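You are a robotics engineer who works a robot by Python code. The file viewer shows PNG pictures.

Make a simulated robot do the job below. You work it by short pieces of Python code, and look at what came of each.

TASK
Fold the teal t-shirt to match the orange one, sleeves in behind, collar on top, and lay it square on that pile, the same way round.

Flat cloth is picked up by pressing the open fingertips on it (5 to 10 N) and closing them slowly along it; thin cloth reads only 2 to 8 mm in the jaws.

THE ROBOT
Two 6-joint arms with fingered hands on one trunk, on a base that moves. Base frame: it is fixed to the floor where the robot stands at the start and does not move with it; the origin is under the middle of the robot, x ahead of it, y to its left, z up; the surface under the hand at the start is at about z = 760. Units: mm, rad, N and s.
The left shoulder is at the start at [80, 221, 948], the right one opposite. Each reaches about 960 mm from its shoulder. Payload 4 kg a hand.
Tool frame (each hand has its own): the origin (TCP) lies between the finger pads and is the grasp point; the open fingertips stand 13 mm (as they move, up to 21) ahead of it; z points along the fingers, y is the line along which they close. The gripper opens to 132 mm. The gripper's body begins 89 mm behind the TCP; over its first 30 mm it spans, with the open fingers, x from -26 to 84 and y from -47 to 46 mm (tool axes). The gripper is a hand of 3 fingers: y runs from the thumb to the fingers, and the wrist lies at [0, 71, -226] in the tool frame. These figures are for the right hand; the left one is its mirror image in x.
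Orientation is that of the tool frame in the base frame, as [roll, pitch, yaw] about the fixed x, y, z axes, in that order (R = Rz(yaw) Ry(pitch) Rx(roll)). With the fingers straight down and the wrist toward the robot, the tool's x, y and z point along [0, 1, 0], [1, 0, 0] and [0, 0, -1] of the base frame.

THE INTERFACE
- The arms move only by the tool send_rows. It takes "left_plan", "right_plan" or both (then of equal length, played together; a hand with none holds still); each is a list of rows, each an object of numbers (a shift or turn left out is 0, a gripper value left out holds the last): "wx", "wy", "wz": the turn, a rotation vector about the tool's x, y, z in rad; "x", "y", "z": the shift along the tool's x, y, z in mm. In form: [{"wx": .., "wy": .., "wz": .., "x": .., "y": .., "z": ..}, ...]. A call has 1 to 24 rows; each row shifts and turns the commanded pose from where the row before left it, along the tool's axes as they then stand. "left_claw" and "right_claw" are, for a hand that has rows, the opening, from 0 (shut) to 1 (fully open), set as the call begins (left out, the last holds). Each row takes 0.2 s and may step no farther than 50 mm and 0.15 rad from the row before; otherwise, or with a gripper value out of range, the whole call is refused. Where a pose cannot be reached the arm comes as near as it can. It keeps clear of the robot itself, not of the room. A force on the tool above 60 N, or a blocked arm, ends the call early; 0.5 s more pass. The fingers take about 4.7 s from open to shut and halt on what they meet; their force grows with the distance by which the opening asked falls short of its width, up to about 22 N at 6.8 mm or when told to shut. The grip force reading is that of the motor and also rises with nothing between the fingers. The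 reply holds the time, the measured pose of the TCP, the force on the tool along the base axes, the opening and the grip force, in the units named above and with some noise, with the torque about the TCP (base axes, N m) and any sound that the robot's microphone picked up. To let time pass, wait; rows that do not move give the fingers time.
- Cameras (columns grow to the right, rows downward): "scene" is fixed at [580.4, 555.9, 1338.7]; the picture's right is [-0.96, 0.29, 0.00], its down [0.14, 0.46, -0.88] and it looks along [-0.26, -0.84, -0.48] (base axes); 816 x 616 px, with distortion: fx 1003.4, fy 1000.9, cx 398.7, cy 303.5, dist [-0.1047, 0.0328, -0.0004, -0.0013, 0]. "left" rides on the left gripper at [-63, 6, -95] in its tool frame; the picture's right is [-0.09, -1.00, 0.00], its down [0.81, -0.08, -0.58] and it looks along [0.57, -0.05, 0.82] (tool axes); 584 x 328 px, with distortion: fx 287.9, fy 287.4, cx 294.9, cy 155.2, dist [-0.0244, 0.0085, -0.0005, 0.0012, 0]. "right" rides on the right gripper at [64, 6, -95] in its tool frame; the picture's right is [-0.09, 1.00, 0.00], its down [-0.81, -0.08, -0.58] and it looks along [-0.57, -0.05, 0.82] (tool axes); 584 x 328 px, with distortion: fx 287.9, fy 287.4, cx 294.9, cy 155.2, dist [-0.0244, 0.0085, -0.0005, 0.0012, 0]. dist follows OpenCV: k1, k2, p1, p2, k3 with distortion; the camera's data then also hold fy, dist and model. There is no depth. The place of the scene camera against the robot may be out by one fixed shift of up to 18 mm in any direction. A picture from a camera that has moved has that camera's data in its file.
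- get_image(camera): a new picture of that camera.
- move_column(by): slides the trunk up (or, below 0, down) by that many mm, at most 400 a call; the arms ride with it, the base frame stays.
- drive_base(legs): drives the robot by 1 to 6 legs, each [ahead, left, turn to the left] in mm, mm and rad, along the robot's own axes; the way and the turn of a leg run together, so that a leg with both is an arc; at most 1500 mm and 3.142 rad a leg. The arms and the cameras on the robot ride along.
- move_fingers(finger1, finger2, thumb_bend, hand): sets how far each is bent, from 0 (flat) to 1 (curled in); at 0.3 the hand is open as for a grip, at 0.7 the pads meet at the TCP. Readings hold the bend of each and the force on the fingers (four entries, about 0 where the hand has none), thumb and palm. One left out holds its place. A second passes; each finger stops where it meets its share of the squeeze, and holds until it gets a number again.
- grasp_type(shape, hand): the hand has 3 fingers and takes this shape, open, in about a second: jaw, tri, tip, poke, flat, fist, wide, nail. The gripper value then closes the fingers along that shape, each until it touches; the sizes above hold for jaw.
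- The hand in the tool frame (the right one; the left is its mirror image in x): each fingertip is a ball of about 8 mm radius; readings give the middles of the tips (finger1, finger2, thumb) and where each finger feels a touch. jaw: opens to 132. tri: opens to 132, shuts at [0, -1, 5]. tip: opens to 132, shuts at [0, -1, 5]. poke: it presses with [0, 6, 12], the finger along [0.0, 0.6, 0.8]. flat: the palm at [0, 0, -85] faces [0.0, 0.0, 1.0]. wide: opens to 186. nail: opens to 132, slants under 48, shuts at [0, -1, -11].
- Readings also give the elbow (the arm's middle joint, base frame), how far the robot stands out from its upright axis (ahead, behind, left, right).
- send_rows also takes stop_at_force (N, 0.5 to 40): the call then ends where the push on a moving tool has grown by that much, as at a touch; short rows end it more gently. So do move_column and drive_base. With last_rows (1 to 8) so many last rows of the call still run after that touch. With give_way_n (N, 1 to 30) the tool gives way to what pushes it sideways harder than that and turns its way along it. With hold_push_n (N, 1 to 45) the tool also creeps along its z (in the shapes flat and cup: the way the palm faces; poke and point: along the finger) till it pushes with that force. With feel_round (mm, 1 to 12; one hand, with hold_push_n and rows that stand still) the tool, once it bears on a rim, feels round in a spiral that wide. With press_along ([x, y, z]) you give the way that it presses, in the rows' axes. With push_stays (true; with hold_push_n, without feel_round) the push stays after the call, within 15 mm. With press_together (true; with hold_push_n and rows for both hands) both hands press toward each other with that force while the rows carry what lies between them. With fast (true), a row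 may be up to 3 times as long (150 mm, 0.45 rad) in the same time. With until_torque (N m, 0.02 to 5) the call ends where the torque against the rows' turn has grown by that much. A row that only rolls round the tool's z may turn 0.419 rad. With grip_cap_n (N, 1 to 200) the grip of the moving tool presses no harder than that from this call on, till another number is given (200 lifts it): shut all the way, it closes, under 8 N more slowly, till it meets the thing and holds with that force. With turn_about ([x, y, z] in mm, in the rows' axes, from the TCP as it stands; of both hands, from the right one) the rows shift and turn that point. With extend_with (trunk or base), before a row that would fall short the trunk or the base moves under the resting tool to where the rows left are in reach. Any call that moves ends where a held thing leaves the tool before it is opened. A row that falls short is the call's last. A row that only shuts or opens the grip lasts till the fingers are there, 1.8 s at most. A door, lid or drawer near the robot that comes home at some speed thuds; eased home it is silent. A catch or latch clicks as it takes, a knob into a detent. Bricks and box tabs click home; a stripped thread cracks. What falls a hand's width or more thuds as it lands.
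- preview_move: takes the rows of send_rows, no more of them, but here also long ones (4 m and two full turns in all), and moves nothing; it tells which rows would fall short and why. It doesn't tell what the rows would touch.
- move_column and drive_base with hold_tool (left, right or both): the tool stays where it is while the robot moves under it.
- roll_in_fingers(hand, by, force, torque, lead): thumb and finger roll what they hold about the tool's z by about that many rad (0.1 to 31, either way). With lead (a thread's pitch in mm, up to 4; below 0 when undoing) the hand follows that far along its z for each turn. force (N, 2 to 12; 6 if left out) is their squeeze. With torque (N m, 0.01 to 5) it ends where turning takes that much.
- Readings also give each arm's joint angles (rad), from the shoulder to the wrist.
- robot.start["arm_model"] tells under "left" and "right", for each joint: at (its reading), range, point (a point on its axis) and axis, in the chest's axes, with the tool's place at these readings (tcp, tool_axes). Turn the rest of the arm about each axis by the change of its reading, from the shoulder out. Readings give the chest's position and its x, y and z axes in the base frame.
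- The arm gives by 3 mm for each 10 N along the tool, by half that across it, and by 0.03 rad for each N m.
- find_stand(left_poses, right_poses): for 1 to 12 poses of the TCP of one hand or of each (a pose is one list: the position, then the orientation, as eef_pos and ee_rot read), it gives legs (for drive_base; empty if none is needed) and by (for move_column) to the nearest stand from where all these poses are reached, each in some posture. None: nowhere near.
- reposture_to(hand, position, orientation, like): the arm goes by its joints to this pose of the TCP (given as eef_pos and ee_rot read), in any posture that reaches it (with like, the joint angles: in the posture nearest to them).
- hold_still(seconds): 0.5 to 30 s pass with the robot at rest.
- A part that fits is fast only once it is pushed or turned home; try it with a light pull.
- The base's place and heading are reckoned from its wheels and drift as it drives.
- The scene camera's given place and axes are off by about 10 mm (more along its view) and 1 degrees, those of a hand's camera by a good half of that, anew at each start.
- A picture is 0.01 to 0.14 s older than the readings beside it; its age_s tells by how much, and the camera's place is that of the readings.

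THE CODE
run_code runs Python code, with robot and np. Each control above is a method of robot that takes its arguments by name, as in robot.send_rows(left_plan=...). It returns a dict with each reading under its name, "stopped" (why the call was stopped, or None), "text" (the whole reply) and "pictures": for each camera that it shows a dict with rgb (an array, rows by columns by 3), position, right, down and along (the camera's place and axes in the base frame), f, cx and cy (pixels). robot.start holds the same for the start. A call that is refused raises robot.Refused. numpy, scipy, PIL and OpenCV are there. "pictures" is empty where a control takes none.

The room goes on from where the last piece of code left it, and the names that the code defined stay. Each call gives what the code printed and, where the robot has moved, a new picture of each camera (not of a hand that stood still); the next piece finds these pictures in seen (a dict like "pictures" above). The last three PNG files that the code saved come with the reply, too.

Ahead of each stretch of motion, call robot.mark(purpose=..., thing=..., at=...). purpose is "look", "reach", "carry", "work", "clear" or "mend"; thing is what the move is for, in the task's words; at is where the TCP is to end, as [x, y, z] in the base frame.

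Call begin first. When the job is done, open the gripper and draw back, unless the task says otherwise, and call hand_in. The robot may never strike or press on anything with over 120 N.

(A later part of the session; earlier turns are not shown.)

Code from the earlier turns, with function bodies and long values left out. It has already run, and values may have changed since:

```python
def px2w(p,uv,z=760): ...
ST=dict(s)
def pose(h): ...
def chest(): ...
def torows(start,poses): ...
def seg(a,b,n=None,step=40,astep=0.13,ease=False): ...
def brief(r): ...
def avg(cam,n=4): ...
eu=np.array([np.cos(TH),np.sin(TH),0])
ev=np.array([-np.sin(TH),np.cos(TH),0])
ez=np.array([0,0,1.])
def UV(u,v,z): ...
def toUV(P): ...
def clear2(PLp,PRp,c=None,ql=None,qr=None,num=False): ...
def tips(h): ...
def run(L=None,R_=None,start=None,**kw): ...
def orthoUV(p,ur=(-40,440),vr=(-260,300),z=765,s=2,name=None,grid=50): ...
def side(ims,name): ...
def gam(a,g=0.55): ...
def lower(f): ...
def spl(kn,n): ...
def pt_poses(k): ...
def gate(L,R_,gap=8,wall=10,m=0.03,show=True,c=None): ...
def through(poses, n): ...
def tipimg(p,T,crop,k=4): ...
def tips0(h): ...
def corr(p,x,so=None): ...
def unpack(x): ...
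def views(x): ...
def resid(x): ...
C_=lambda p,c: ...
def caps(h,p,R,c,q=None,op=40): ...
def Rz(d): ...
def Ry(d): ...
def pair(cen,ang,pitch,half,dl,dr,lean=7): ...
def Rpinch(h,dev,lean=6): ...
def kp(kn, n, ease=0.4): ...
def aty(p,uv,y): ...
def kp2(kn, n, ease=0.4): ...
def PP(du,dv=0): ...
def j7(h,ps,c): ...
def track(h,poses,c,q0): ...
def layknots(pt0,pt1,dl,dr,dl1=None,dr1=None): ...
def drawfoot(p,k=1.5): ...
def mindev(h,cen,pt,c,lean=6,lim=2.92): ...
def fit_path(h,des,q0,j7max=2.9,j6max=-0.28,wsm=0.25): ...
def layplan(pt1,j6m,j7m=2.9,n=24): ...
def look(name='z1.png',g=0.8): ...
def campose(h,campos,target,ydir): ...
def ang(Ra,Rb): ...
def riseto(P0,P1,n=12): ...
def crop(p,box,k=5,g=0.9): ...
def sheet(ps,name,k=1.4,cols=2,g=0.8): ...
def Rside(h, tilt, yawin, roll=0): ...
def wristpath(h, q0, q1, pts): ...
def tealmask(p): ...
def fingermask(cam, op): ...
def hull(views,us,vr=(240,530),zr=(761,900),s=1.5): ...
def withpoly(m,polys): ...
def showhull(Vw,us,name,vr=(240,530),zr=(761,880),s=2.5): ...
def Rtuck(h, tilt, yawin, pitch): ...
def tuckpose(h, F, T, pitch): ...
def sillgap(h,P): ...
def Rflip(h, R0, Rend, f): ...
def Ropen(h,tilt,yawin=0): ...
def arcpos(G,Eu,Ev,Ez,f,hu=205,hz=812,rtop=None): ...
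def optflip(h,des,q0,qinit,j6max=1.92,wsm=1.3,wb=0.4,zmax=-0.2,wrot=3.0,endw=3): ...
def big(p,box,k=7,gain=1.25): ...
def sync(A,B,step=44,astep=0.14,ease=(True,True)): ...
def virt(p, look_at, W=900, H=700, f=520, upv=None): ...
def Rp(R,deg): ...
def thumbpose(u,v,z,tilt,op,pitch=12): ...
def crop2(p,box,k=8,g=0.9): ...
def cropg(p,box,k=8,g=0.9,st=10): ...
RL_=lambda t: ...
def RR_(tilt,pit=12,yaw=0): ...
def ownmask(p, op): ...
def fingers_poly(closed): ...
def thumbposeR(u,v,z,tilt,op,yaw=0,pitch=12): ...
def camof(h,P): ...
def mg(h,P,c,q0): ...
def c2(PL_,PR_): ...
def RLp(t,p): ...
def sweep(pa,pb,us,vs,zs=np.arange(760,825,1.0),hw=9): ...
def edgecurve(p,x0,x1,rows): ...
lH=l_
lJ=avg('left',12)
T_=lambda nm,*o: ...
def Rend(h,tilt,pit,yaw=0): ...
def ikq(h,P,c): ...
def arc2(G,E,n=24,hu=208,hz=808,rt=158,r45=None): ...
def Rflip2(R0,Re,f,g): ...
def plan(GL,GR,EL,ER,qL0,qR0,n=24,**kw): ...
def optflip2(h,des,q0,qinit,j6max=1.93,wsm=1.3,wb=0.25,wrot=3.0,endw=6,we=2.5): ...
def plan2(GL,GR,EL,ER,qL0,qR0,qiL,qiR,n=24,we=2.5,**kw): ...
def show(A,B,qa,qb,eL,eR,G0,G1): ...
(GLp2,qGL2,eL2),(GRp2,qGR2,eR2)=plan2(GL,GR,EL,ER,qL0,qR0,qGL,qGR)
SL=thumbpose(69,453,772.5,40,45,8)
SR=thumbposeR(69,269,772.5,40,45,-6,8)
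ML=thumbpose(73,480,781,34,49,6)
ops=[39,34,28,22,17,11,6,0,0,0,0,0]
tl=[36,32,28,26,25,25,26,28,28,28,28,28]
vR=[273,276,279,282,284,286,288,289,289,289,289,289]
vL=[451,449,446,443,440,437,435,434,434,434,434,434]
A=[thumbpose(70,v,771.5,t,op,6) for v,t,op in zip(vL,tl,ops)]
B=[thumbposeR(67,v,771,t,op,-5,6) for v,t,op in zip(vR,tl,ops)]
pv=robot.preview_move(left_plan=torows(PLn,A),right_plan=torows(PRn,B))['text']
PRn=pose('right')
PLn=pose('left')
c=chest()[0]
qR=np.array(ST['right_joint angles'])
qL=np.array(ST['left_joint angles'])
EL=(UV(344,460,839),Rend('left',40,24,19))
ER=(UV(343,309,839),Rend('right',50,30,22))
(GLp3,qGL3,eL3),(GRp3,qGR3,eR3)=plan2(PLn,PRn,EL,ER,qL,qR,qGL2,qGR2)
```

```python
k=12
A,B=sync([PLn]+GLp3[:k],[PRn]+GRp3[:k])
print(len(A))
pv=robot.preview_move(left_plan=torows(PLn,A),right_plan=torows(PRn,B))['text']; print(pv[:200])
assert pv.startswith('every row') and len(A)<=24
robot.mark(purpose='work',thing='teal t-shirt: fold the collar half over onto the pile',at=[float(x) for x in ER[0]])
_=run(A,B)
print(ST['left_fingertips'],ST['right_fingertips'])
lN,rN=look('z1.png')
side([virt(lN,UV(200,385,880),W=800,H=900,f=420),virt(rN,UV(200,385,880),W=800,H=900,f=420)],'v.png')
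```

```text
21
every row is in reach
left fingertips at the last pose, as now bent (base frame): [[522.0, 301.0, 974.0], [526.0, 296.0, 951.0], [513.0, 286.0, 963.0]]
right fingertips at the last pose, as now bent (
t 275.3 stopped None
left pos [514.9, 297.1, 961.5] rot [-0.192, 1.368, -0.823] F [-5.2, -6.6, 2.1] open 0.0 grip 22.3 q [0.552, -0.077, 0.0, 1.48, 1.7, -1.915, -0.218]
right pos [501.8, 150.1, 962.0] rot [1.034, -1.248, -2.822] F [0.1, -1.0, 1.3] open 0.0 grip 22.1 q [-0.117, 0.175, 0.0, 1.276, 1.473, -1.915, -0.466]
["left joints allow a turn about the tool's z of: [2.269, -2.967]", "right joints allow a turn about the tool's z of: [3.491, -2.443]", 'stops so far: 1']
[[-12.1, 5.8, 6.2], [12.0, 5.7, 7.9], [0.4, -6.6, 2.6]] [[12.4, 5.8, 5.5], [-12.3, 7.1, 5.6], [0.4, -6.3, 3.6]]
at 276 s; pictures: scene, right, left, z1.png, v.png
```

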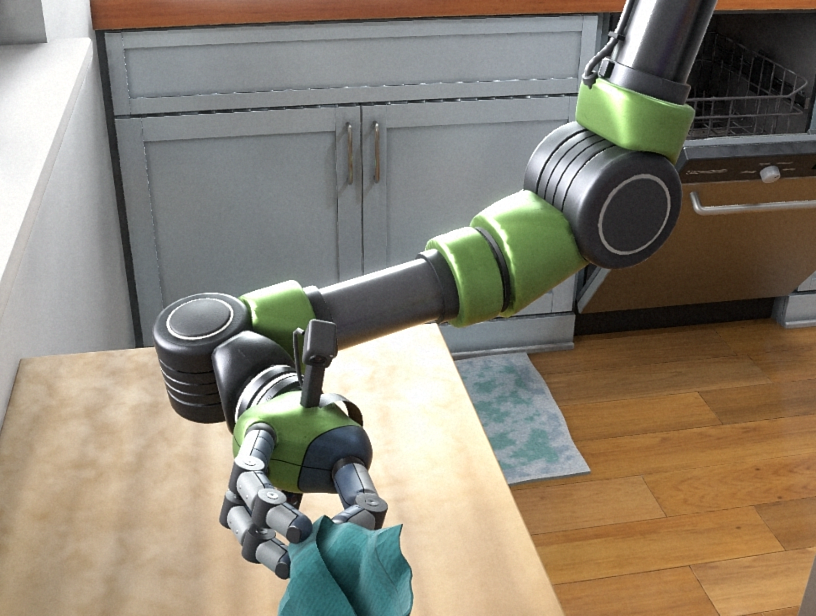

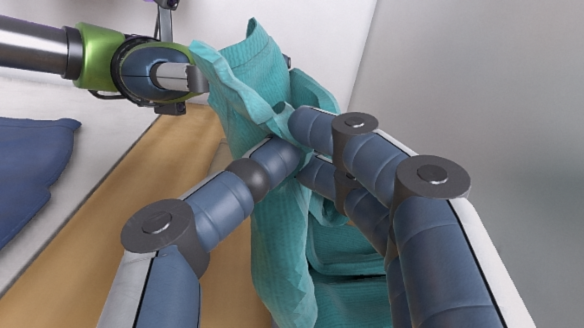

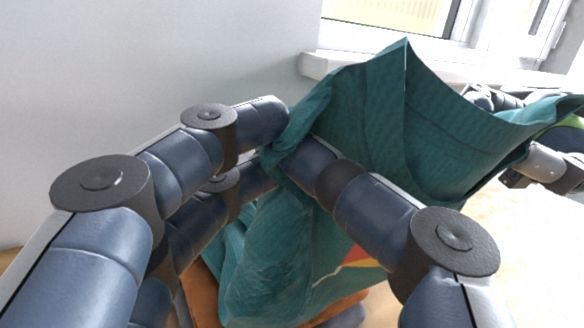

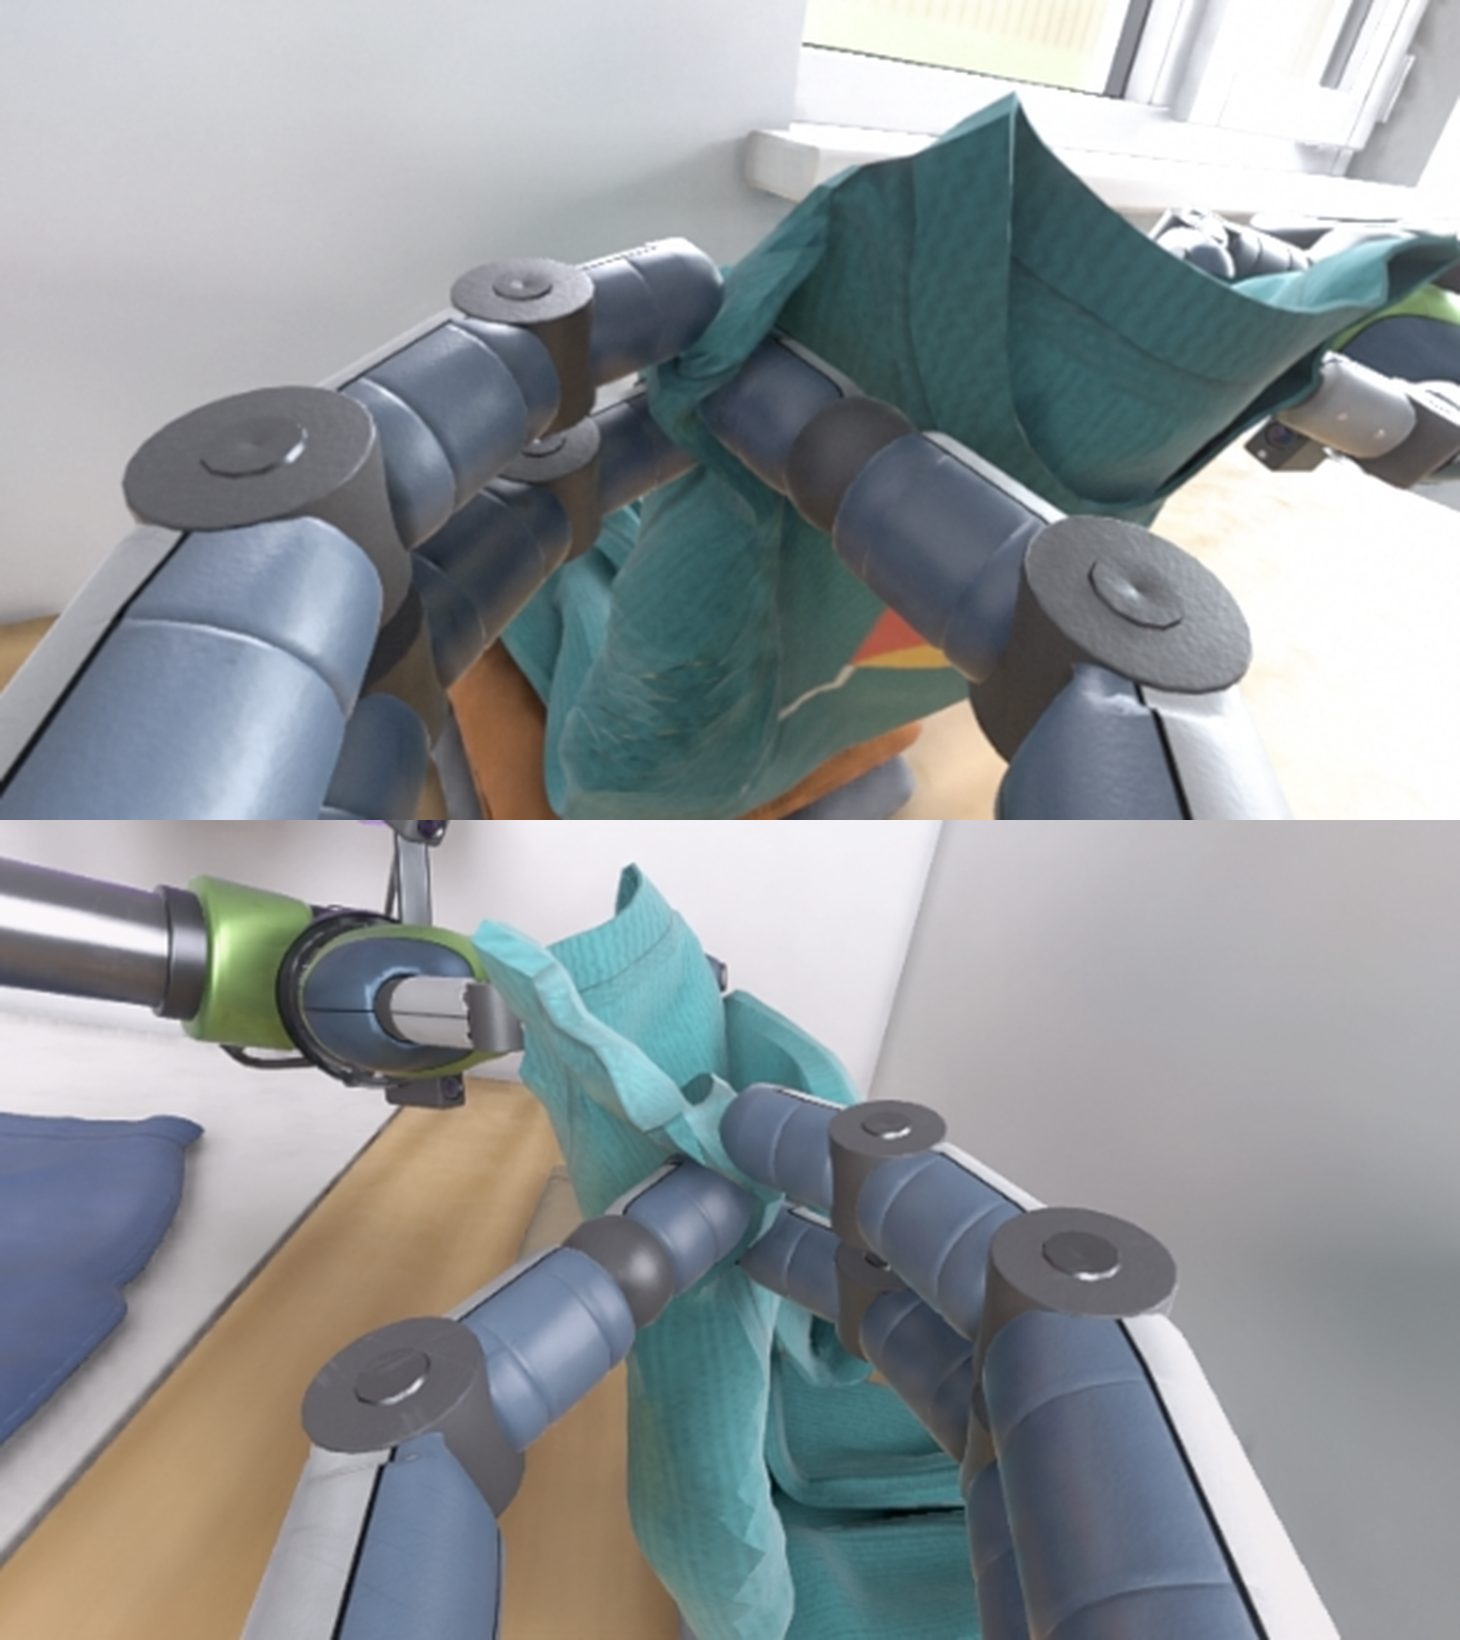

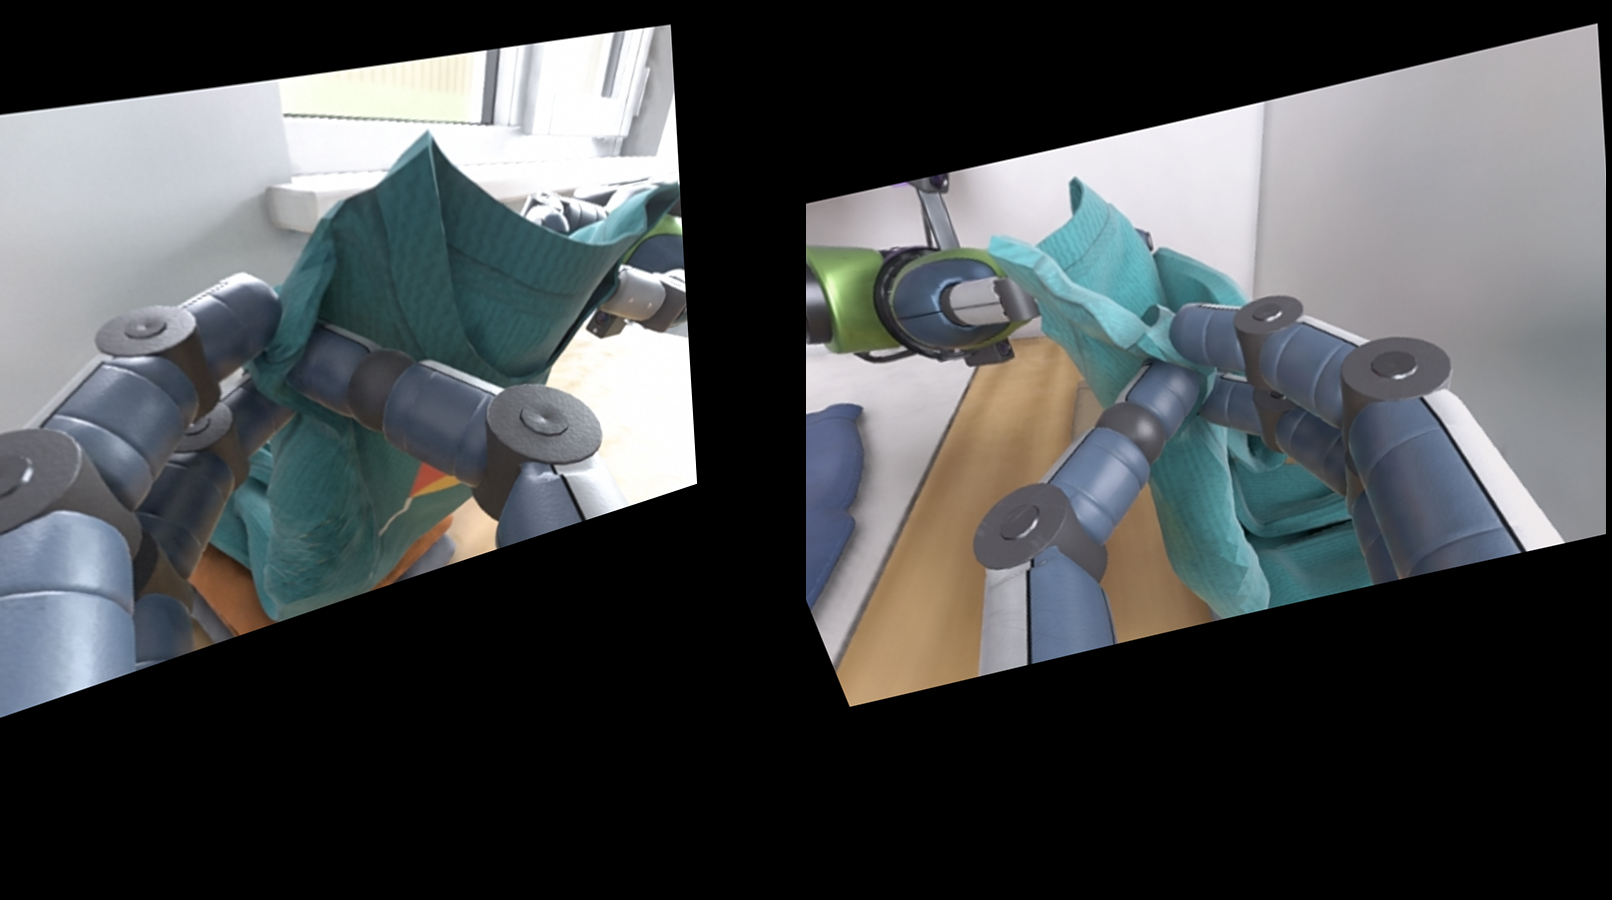

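```python
PRn=pose('right'); PLn=pose('left'); c=chest()[0]
qR=np.array(ST['right_joint angles']); qL=np.array(ST['left_joint angles'])
idx=list(range(12,23))
Ls=[(GLp3[i][0]+ev*3*min(1,(i-11)/6),GLp3[i][1]) for i in idx]; Rs=[(GRp3[i][0]-ev*3*min(1,(i-11)/6),GRp3[i][1]) for i in idx]
A,B=sync([PLn]+Ls,[PRn]+Rs)
print(len(A),[sillgap('right',b) for b in B])
pv=robot.preview_move(left_plan=torows(PLn,A),right_plan=torows(PRn,B))['text']; print(pv[:200])
assert pv.startswith('every row') and len(A)<=24
_=run(A,B)
print(ST['left_fingertips'],ST['right_fingertips'])
lO,rO=look('z1.png')
side([virt(lO,UV(290,385,810),W=900,H=900,f=420),virt(rO,UV(290,385,810),W=900,H=900,f=420)],'v.png')
side([orthoUV(p,ur=(140,440),vr=(250,520),z=815,s=3) for p in (lO,rO)],'o1.png')
```

```text
12 [165, 158, 152, 140, 129, 112, 94, 78, 61, 45, 34, 34]
every row is in reach
left fingertips at the last pose, as now bent (base frame): [[694.0, 296.0, 854.0], [675.0, 289.0, 842.0], [680.0, 286.0, 858.0]]
right fingertips at the last pose, as now bent (
t 279.9 stopped None
left pos [679.5, 292.8, 855.7] rot [-2.234, 0.532, -2.814] F [-8.2, -6.5, -0.3] open 0.0 grip 21.7 q [0.363, 0.445, 0.0, 0.831, 1.583, -1.632, 0.742]
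right pos [664.5, 135.6, 856.6] rot [-1.95, -0.612, -0.512] F [0.6, -0.1, 1.8] open 0.0 grip 22.3 q [-0.155, 0.326, 0.0, 0.834, 2.023, -1.257, 0.386]
["left joints allow a turn about the tool's z of: [4.189, -1.745]", "right joints allow a turn about the tool's z of: [1.047, -4.014]", 'stops so far: 1']
[[-12.1, 5.8, 6.2], [12.8, 6.1, 6.3], [0.4, -6.6, 2.6]] [[12.4, 5.8, 5.5], [-12.3, 7.1, 5.6], [0.4, -6.3, 3.6]]
at 280 s; pictures: scene, right, left, z1.png, v.png, o1.png
```

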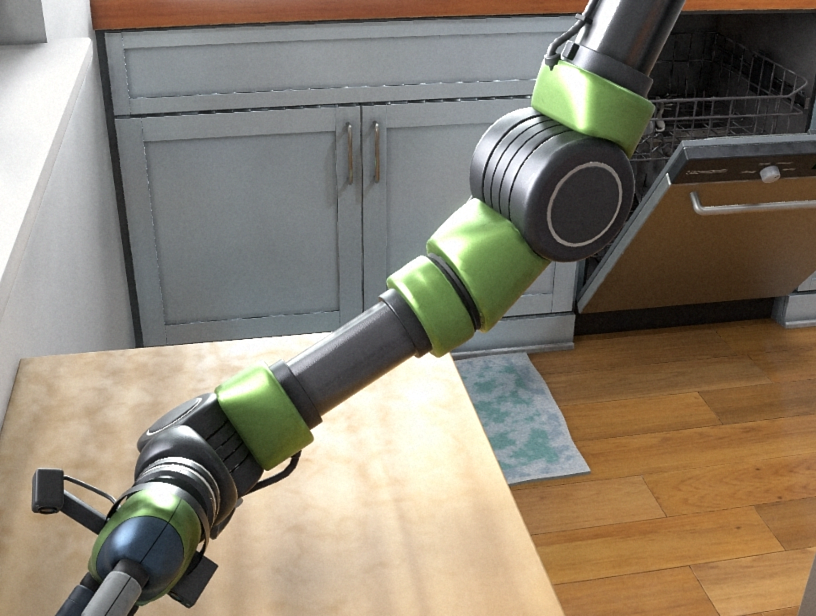

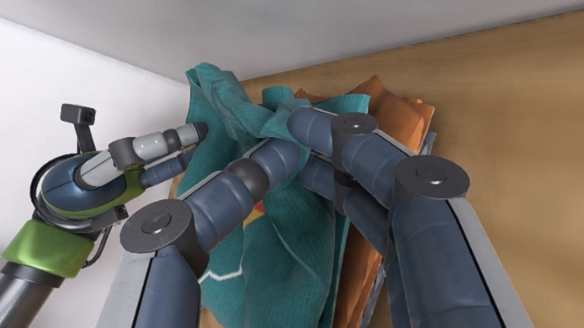

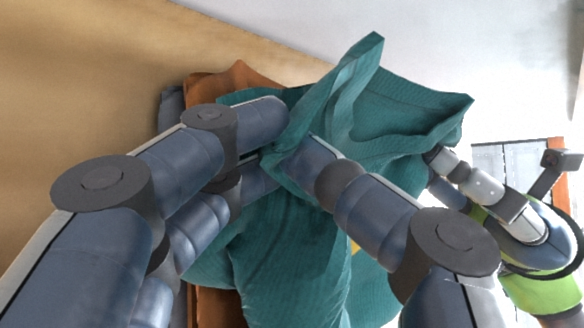

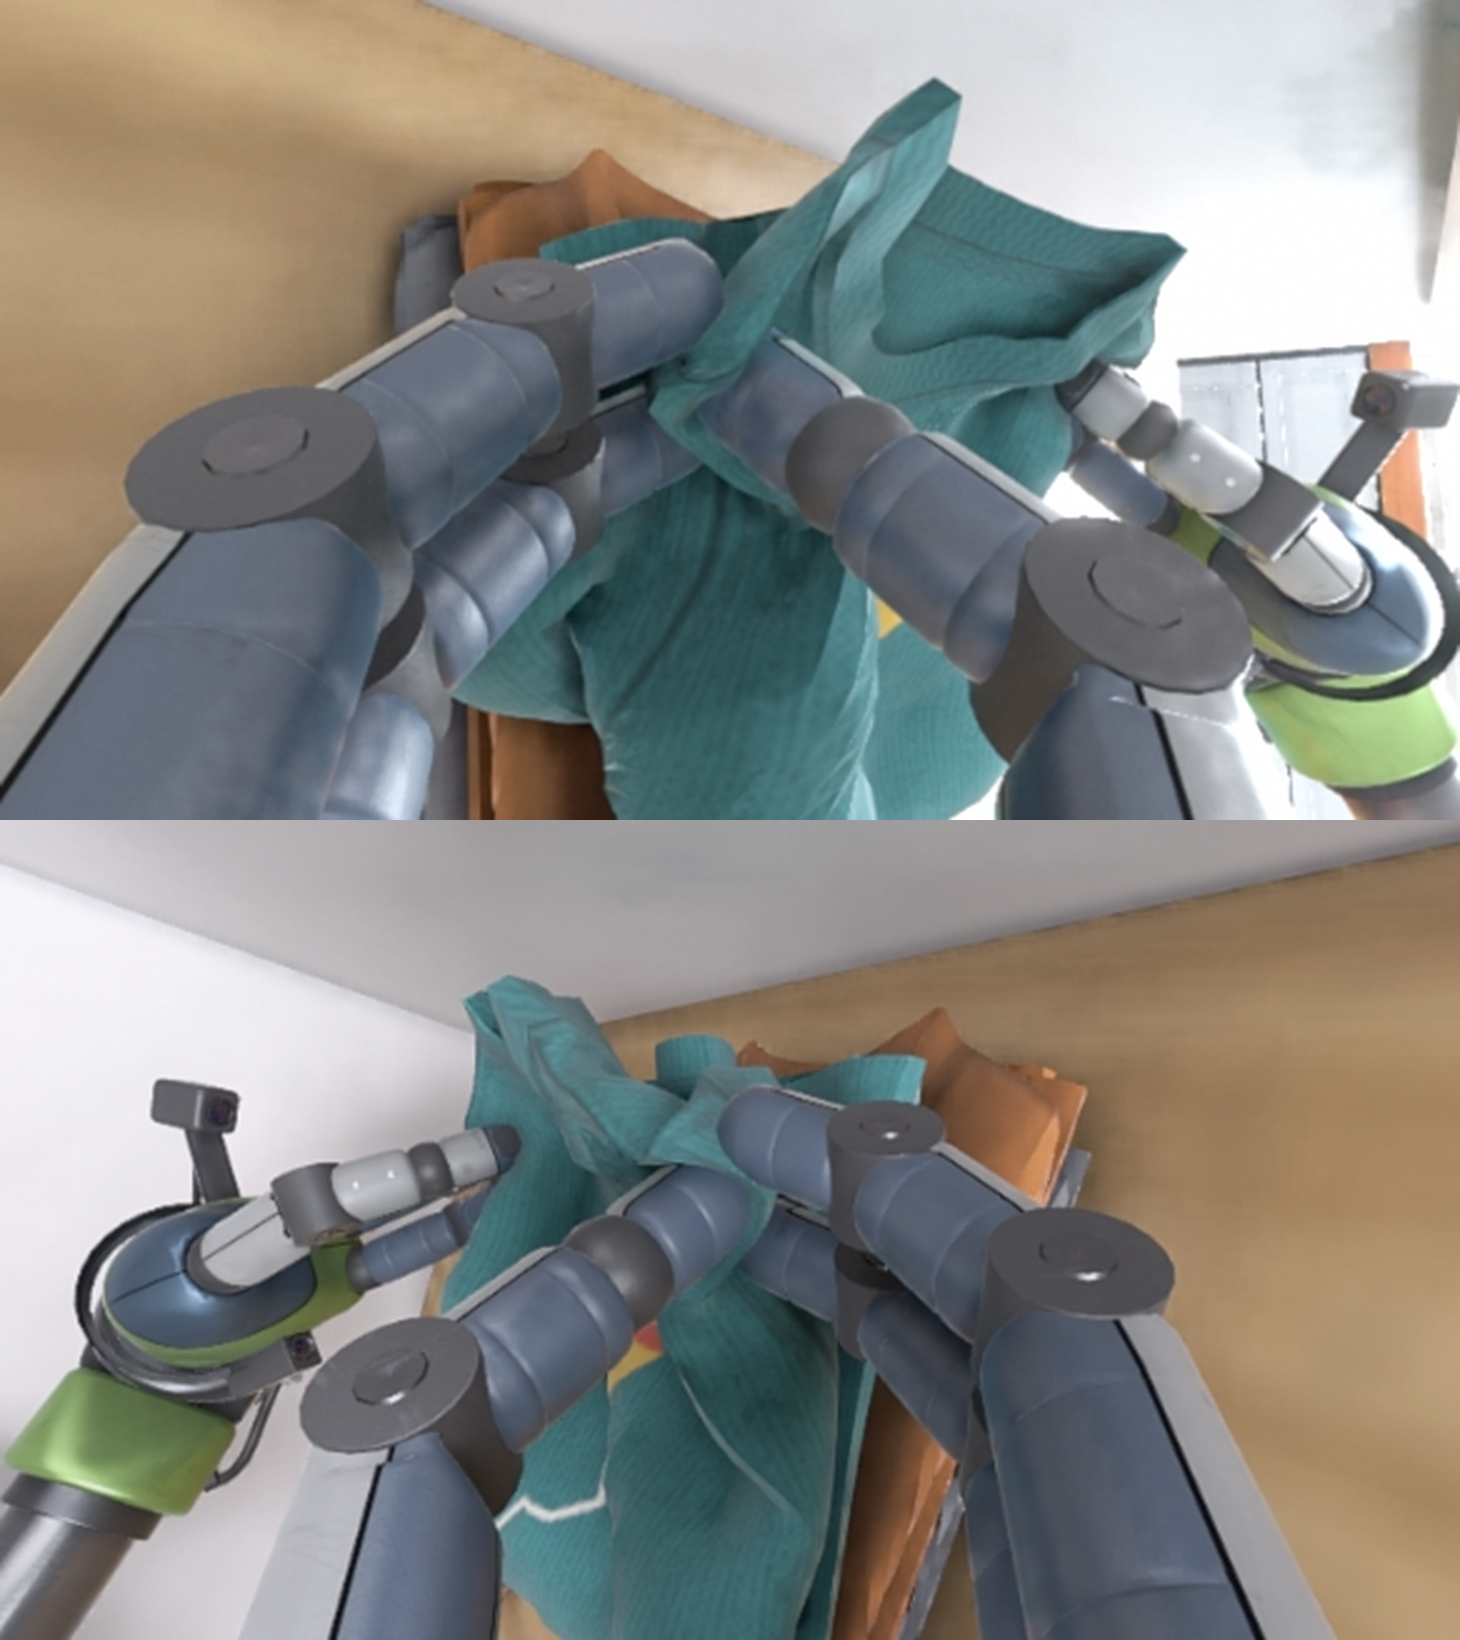

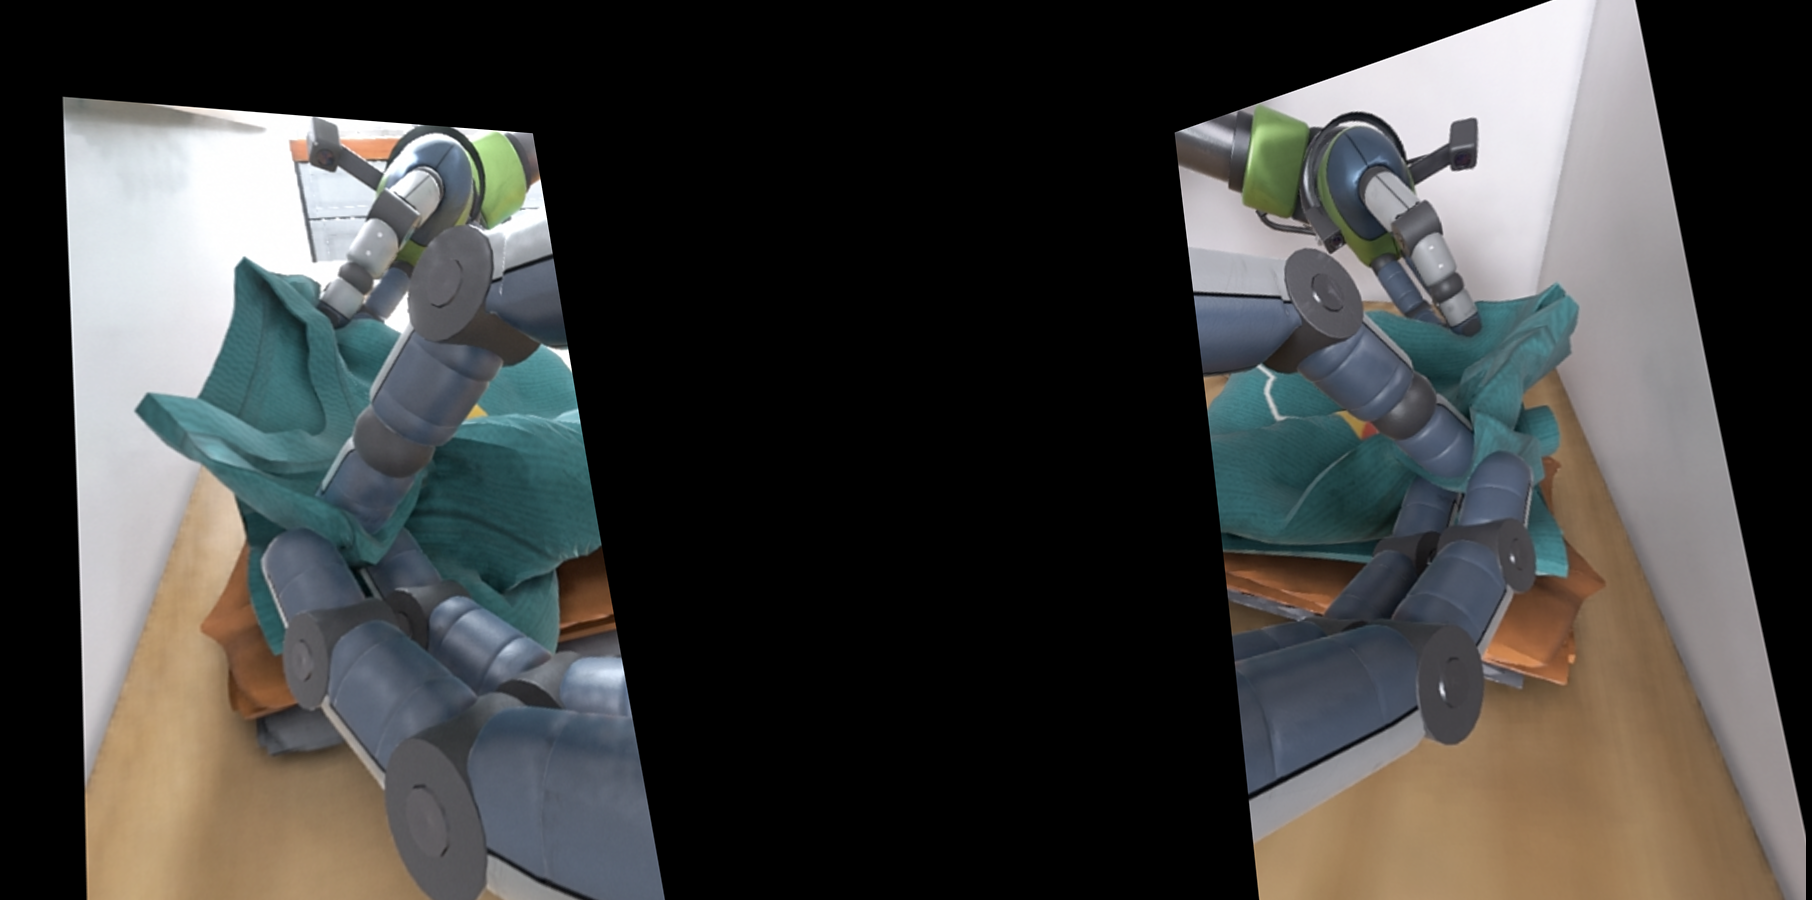

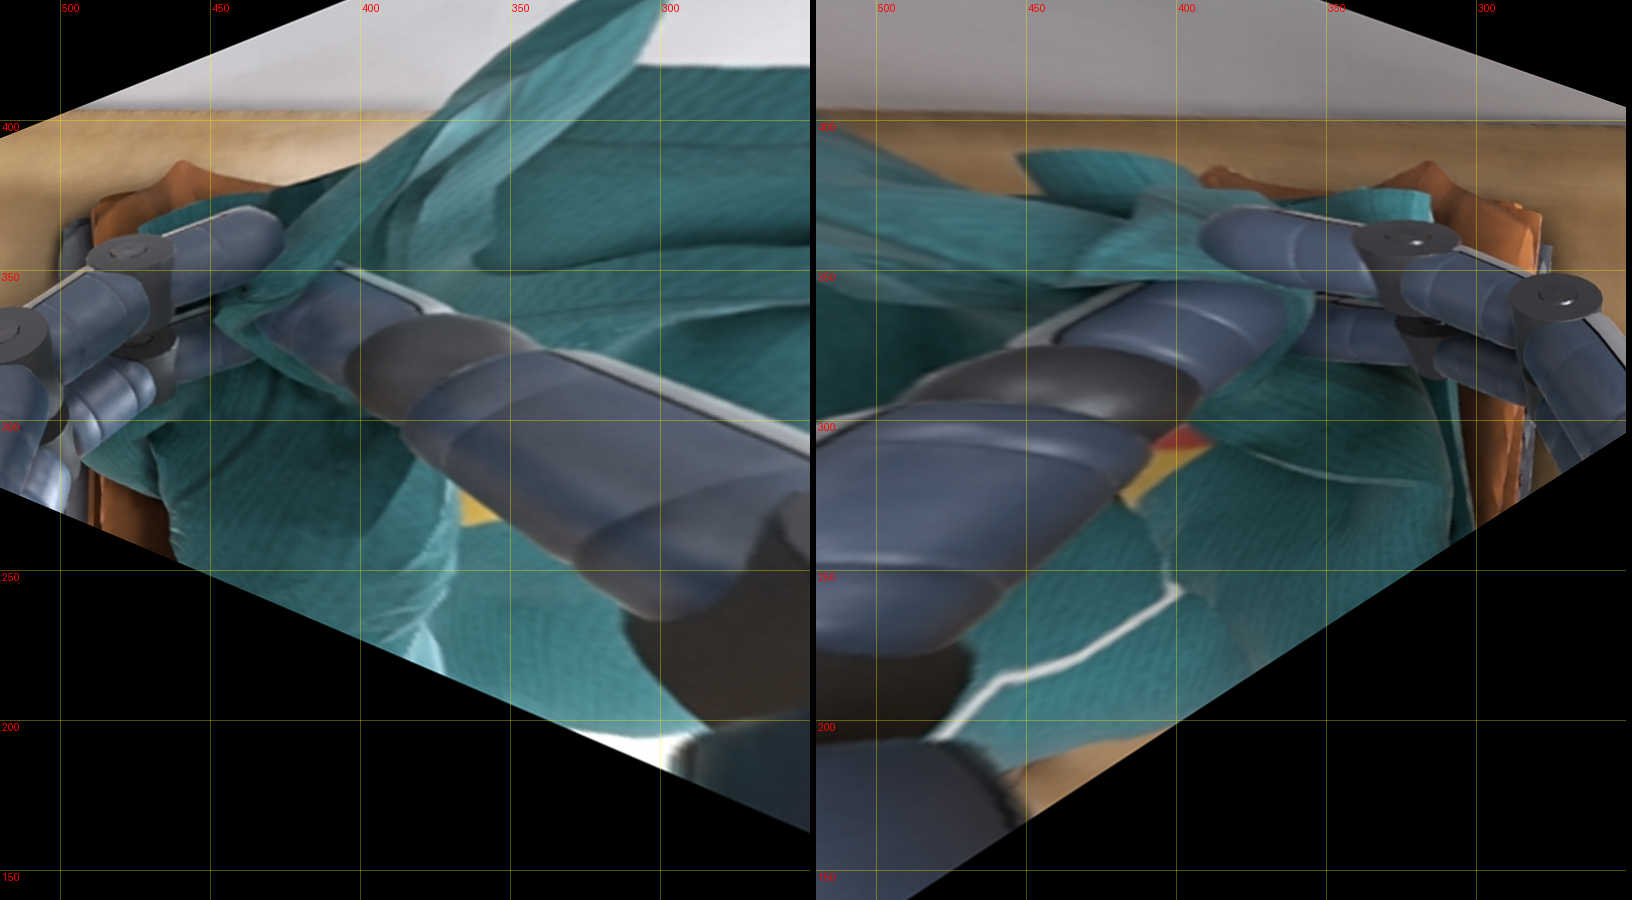

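```python
lO=avg('left',16); rO=avg('right',12)
cropg(lO,(140,130,420,328),k=6,g=0.6).save('v.png')
cropg(rO,(170,140,420,328),k=6,g=0.6).save('o1.png')
print(np.round(toUV(np.array(lO['position']))),lO['position'],np.round(toUV(np.array(rO['position']))),rO['position'])
for nm,uv in dict(pt=(181,276),a=(236,288),b=(228,250),c=(244,322),hemL=(216,99),orangeL=(188,290),seam1=(288,195),seam2=(250,281)).items():
    print(nm,[tuple(int(x) for x in toUV(px2w(lO,[uv],z)[0])[0]) for z in (790,800,810,820,830,840)])
```

```text
[[331. 546.]] [679.  375.7 933.3] [[333. 208.]] [650.   39.1 917.2]
pt [(278, 481), (281, 486), (285, 490), (289, 495), (292, 499), (296, 504)]
a [(261, 449), (266, 456), (271, 462), (276, 469), (281, 476), (285, 483)]
b [(284, 453), (287, 460), (291, 466), (294, 473), (297, 479), (300, 486)]
c [(240, 444), (246, 451), (252, 458), (259, 465), (265, 472), (271, 480)]
hemL [(371, 458), (368, 464), (365, 470), (362, 476), (359, 483), (357, 489)]
orangeL [(270, 478), (274, 483), (278, 487), (282, 492), (287, 497), (291, 501)]
seam1 [(311, 403), (312, 413), (313, 423), (315, 433), (316, 443), (318, 453)]
seam2 [(262, 439), (267, 446), (272, 454), (276, 461), (281, 469), (286, 476)]
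at 284 s; pictures: v.png, o1.png
```

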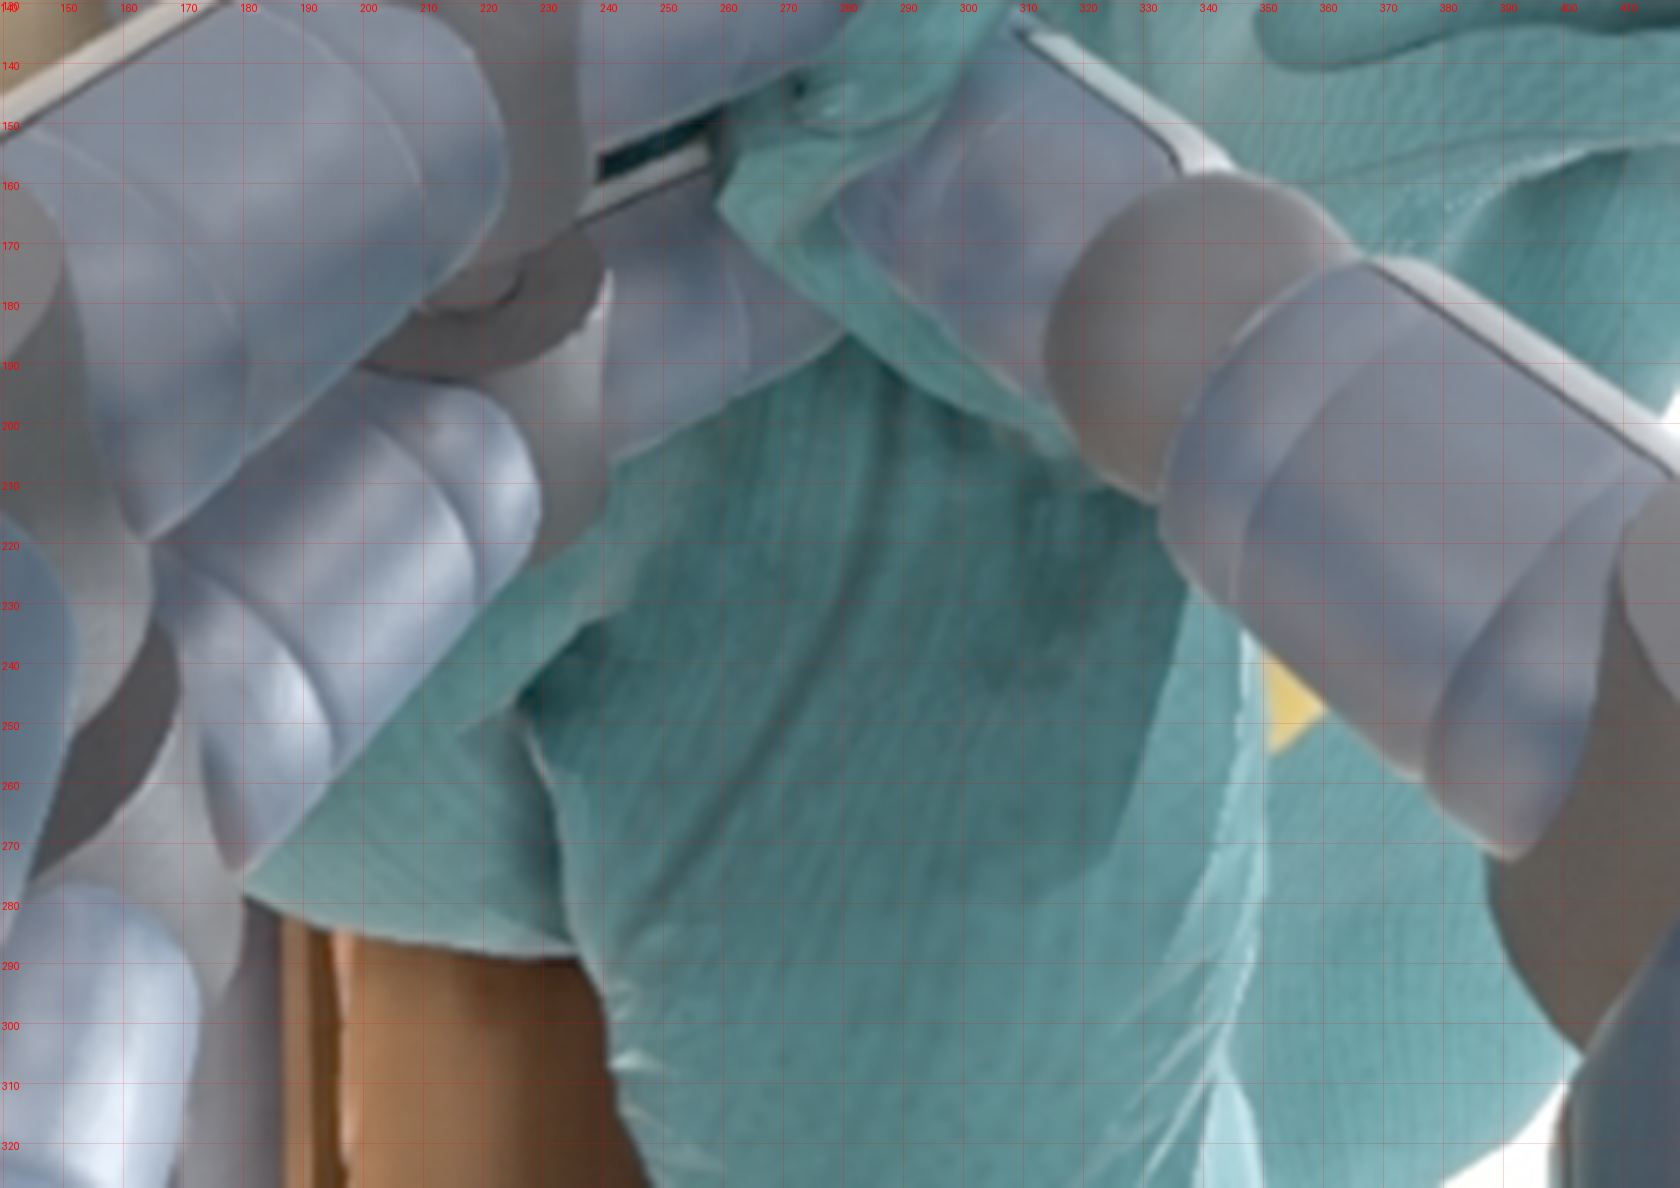

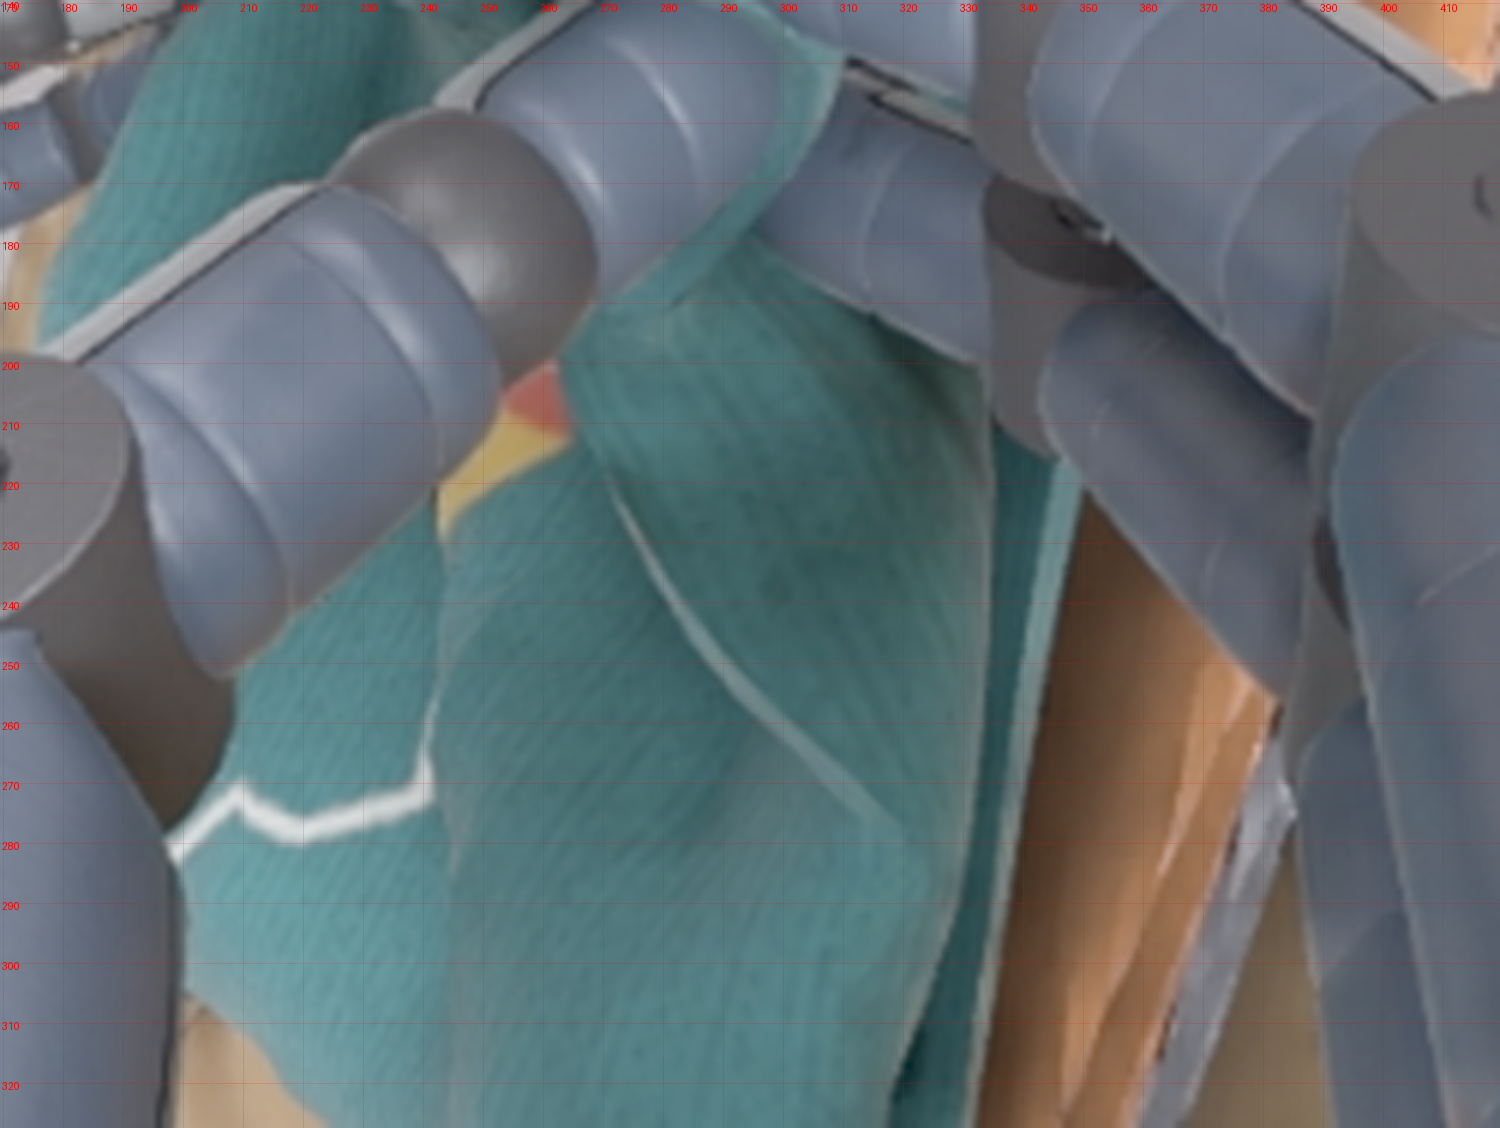

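```python
PRn=pose('right'); PLn=pose('left'); c=chest()[0]
qR=np.array(ST['right_joint angles']); qL=np.array(ST['left_joint angles'])
print(toUV(PLn[0]),toUV(PRn[0]),np.round(PLn[1].T@eu,2),np.round(PLn[1].T@ev,2),np.round(PLn[1].T@ez,2))
for (u,v,z) in ((296,428,935),(310,430,905)):
  for t,p,y in ((45,30,10),(55,30,10),(55,40,10),(65,35,10),(65,35,20),(75,35,20),(75,40,10),(60,40,0)):
    P=(UV(u,v,z),Rend('left',t,p,y)); q=ikq('left',P,c)
    print((u,v,z),(t,p,y),None if q is None else (np.round(q[[3,4,5,6]],2),clear2(P,PRn,c,q,qR)),np.round([P[1][:,2]@eu,P[1][:,2]@ev,P[1][2,2]],2),round(ang(PLn[1],P[1])),round(np.linalg.norm(P[0]-PRn[0])))
```

```text
[[338.89 463.42]] [[338.2  305.51]] [-0.79  0.12  0.61] [-0.35  0.72 -0.59] [-0.51 -0.68 -0.53]
(296, 428, 935) (45, 30, 10) (array([ 1.27,  1.59, -1.77,  1.08]), 'gap 94 th/th mL 0.23 mR 0.75 wall 114 34') [ 0.48 -0.68 -0.55] 10 151
(296, 428, 935) (55, 30, 10) (array([ 1.04,  1.7 , -1.89,  0.97]), 'gap 96 f/th mL 0.12 mR 0.75 wall 109 34') [ 0.44 -0.79 -0.43] 17 151
(296, 428, 935) (55, 40, 10) (array([ 1.01,  1.7 , -1.93,  0.77]), 'gap 96 f/th mL 0.08 mR 0.75 wall 111 34') [ 0.51 -0.79 -0.35] 20 151
(296, 428, 935) (65, 35, 10) (array([ 0.68,  1.75, -2.07,  0.71]), 'gap 91 f/th mL -0.06 mR 0.75 wall 108 34') [ 0.4  -0.88 -0.26] 27 151
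(296, 428, 935) (65, 35, 20) (array([ 0.79,  1.89, -1.96,  0.73]), 'gap 91 f/th mL 0.05 mR 0.75 wall 112 34') [ 0.53 -0.83 -0.17] 26 151
(296, 428, 935) (75, 35, 20) None [ 0.45 -0.89 -0.02] 36 151
(296, 428, 935) (75, 40, 10) None [ 0.33 -0.94 -0.09] 38 151
(296, 428, 935) (60, 40, 0) (array([ 0.78,  1.59, -2.1 ,  0.68]), 'gap 94 f/th mL -0.09 mR 0.75 wall 105 34') [ 0.35 -0.85 -0.38] 29 151
(310, 430, 905) (45, 30, 10) (array([ 1.1 ,  1.56, -1.77,  0.96]), 'gap 79 th/th mL 0.24 mR 0.75 wall 100 34') [ 0.48 -0.68 -0.55] 10 137
(310, 430, 905) (55, 30, 10) (array([ 0.8 ,  1.65, -1.9 ,  0.81]), 'gap 84 th/th mL 0.11 mR 0.75 wall 95 34') [ 0.44 -0.79 -0.43] 17 137
(310, 430, 905) (55, 40, 10) (array([ 0.76,  1.65, -1.94,  0.61]), 'gap 84 th/th mL 0.07 mR 0.75 wall 97 34') [ 0.51 -0.79 -0.35] 20 137
(310, 430, 905) (65, 35, 10) None [ 0.4  -0.88 -0.26] 27 137
(310, 430, 905) (65, 35, 20) None [ 0.53 -0.83 -0.17] 26 137
(310, 430, 905) (75, 35, 20) None [ 0.45 -0.89 -0.02] 36 137
(310, 430, 905) (75, 40, 10) None [ 0.33 -0.94 -0.09] 38 137
(310, 430, 905) (60, 40, 0) (array([ 0.27,  1.43, -2.08,  0.34]), 'gap 86 th/th mL -0.07 mR 0.75 wall 90 34') [ 0.35 -0.85 -0.38] 29 137
at 284 s; pictures: none, as the robot has not moved
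```

```python
Pm=(UV(318,440,900),Rend('left',50,31,12)); Pu=(UV(298,426,935),Rend('left',55,33,10))
A=through([PLn,Pm,Pu],6)
pv=robot.preview_move(left_plan=torows(PLn,A))['text']; print(pv[:100]); assert pv.startswith('every row')
robot.mark(purpose='mend',thing='teal t-shirt: get the left sleeve back in behind',at=[float(x) for x in Pu[0]])
_=run(A,None)
lP,rP=look('z1.png',0.65)
side([virt(lP,UV(290,420,840),W=900,H=900,f=420),virt(rP,UV(290,385,850),W=900,H=900,f=420)],'v.png')
```

```text
every row is in reach
left fingertips at the last pose, as now bent (base frame): [[650.0, 258.0, 93
t 286.0 stopped None
left pos [635.4, 259.3, 935.0] rot [-2.066, 0.57, -2.989] F [-7.6, -5.9, -1.4] open 0.0 grip 22.3 q [0.353, 0.412, 0.0, 1.025, 1.705, -1.901, 0.904]
right pos [664.4, 135.4, 856.6] rot [-1.95, -0.612, -0.512] F [0.9, -0.1, 1.8] open 0.0 grip 22.1 q [-0.155, 0.326, 0.0, 0.834, 2.023, -1.258, 0.386]
["left joints allow a turn about the tool's z of: [0.175, -1.92]", 'stops so far: 1']
at 287 s; pictures: scene, left, z1.png, v.png
```

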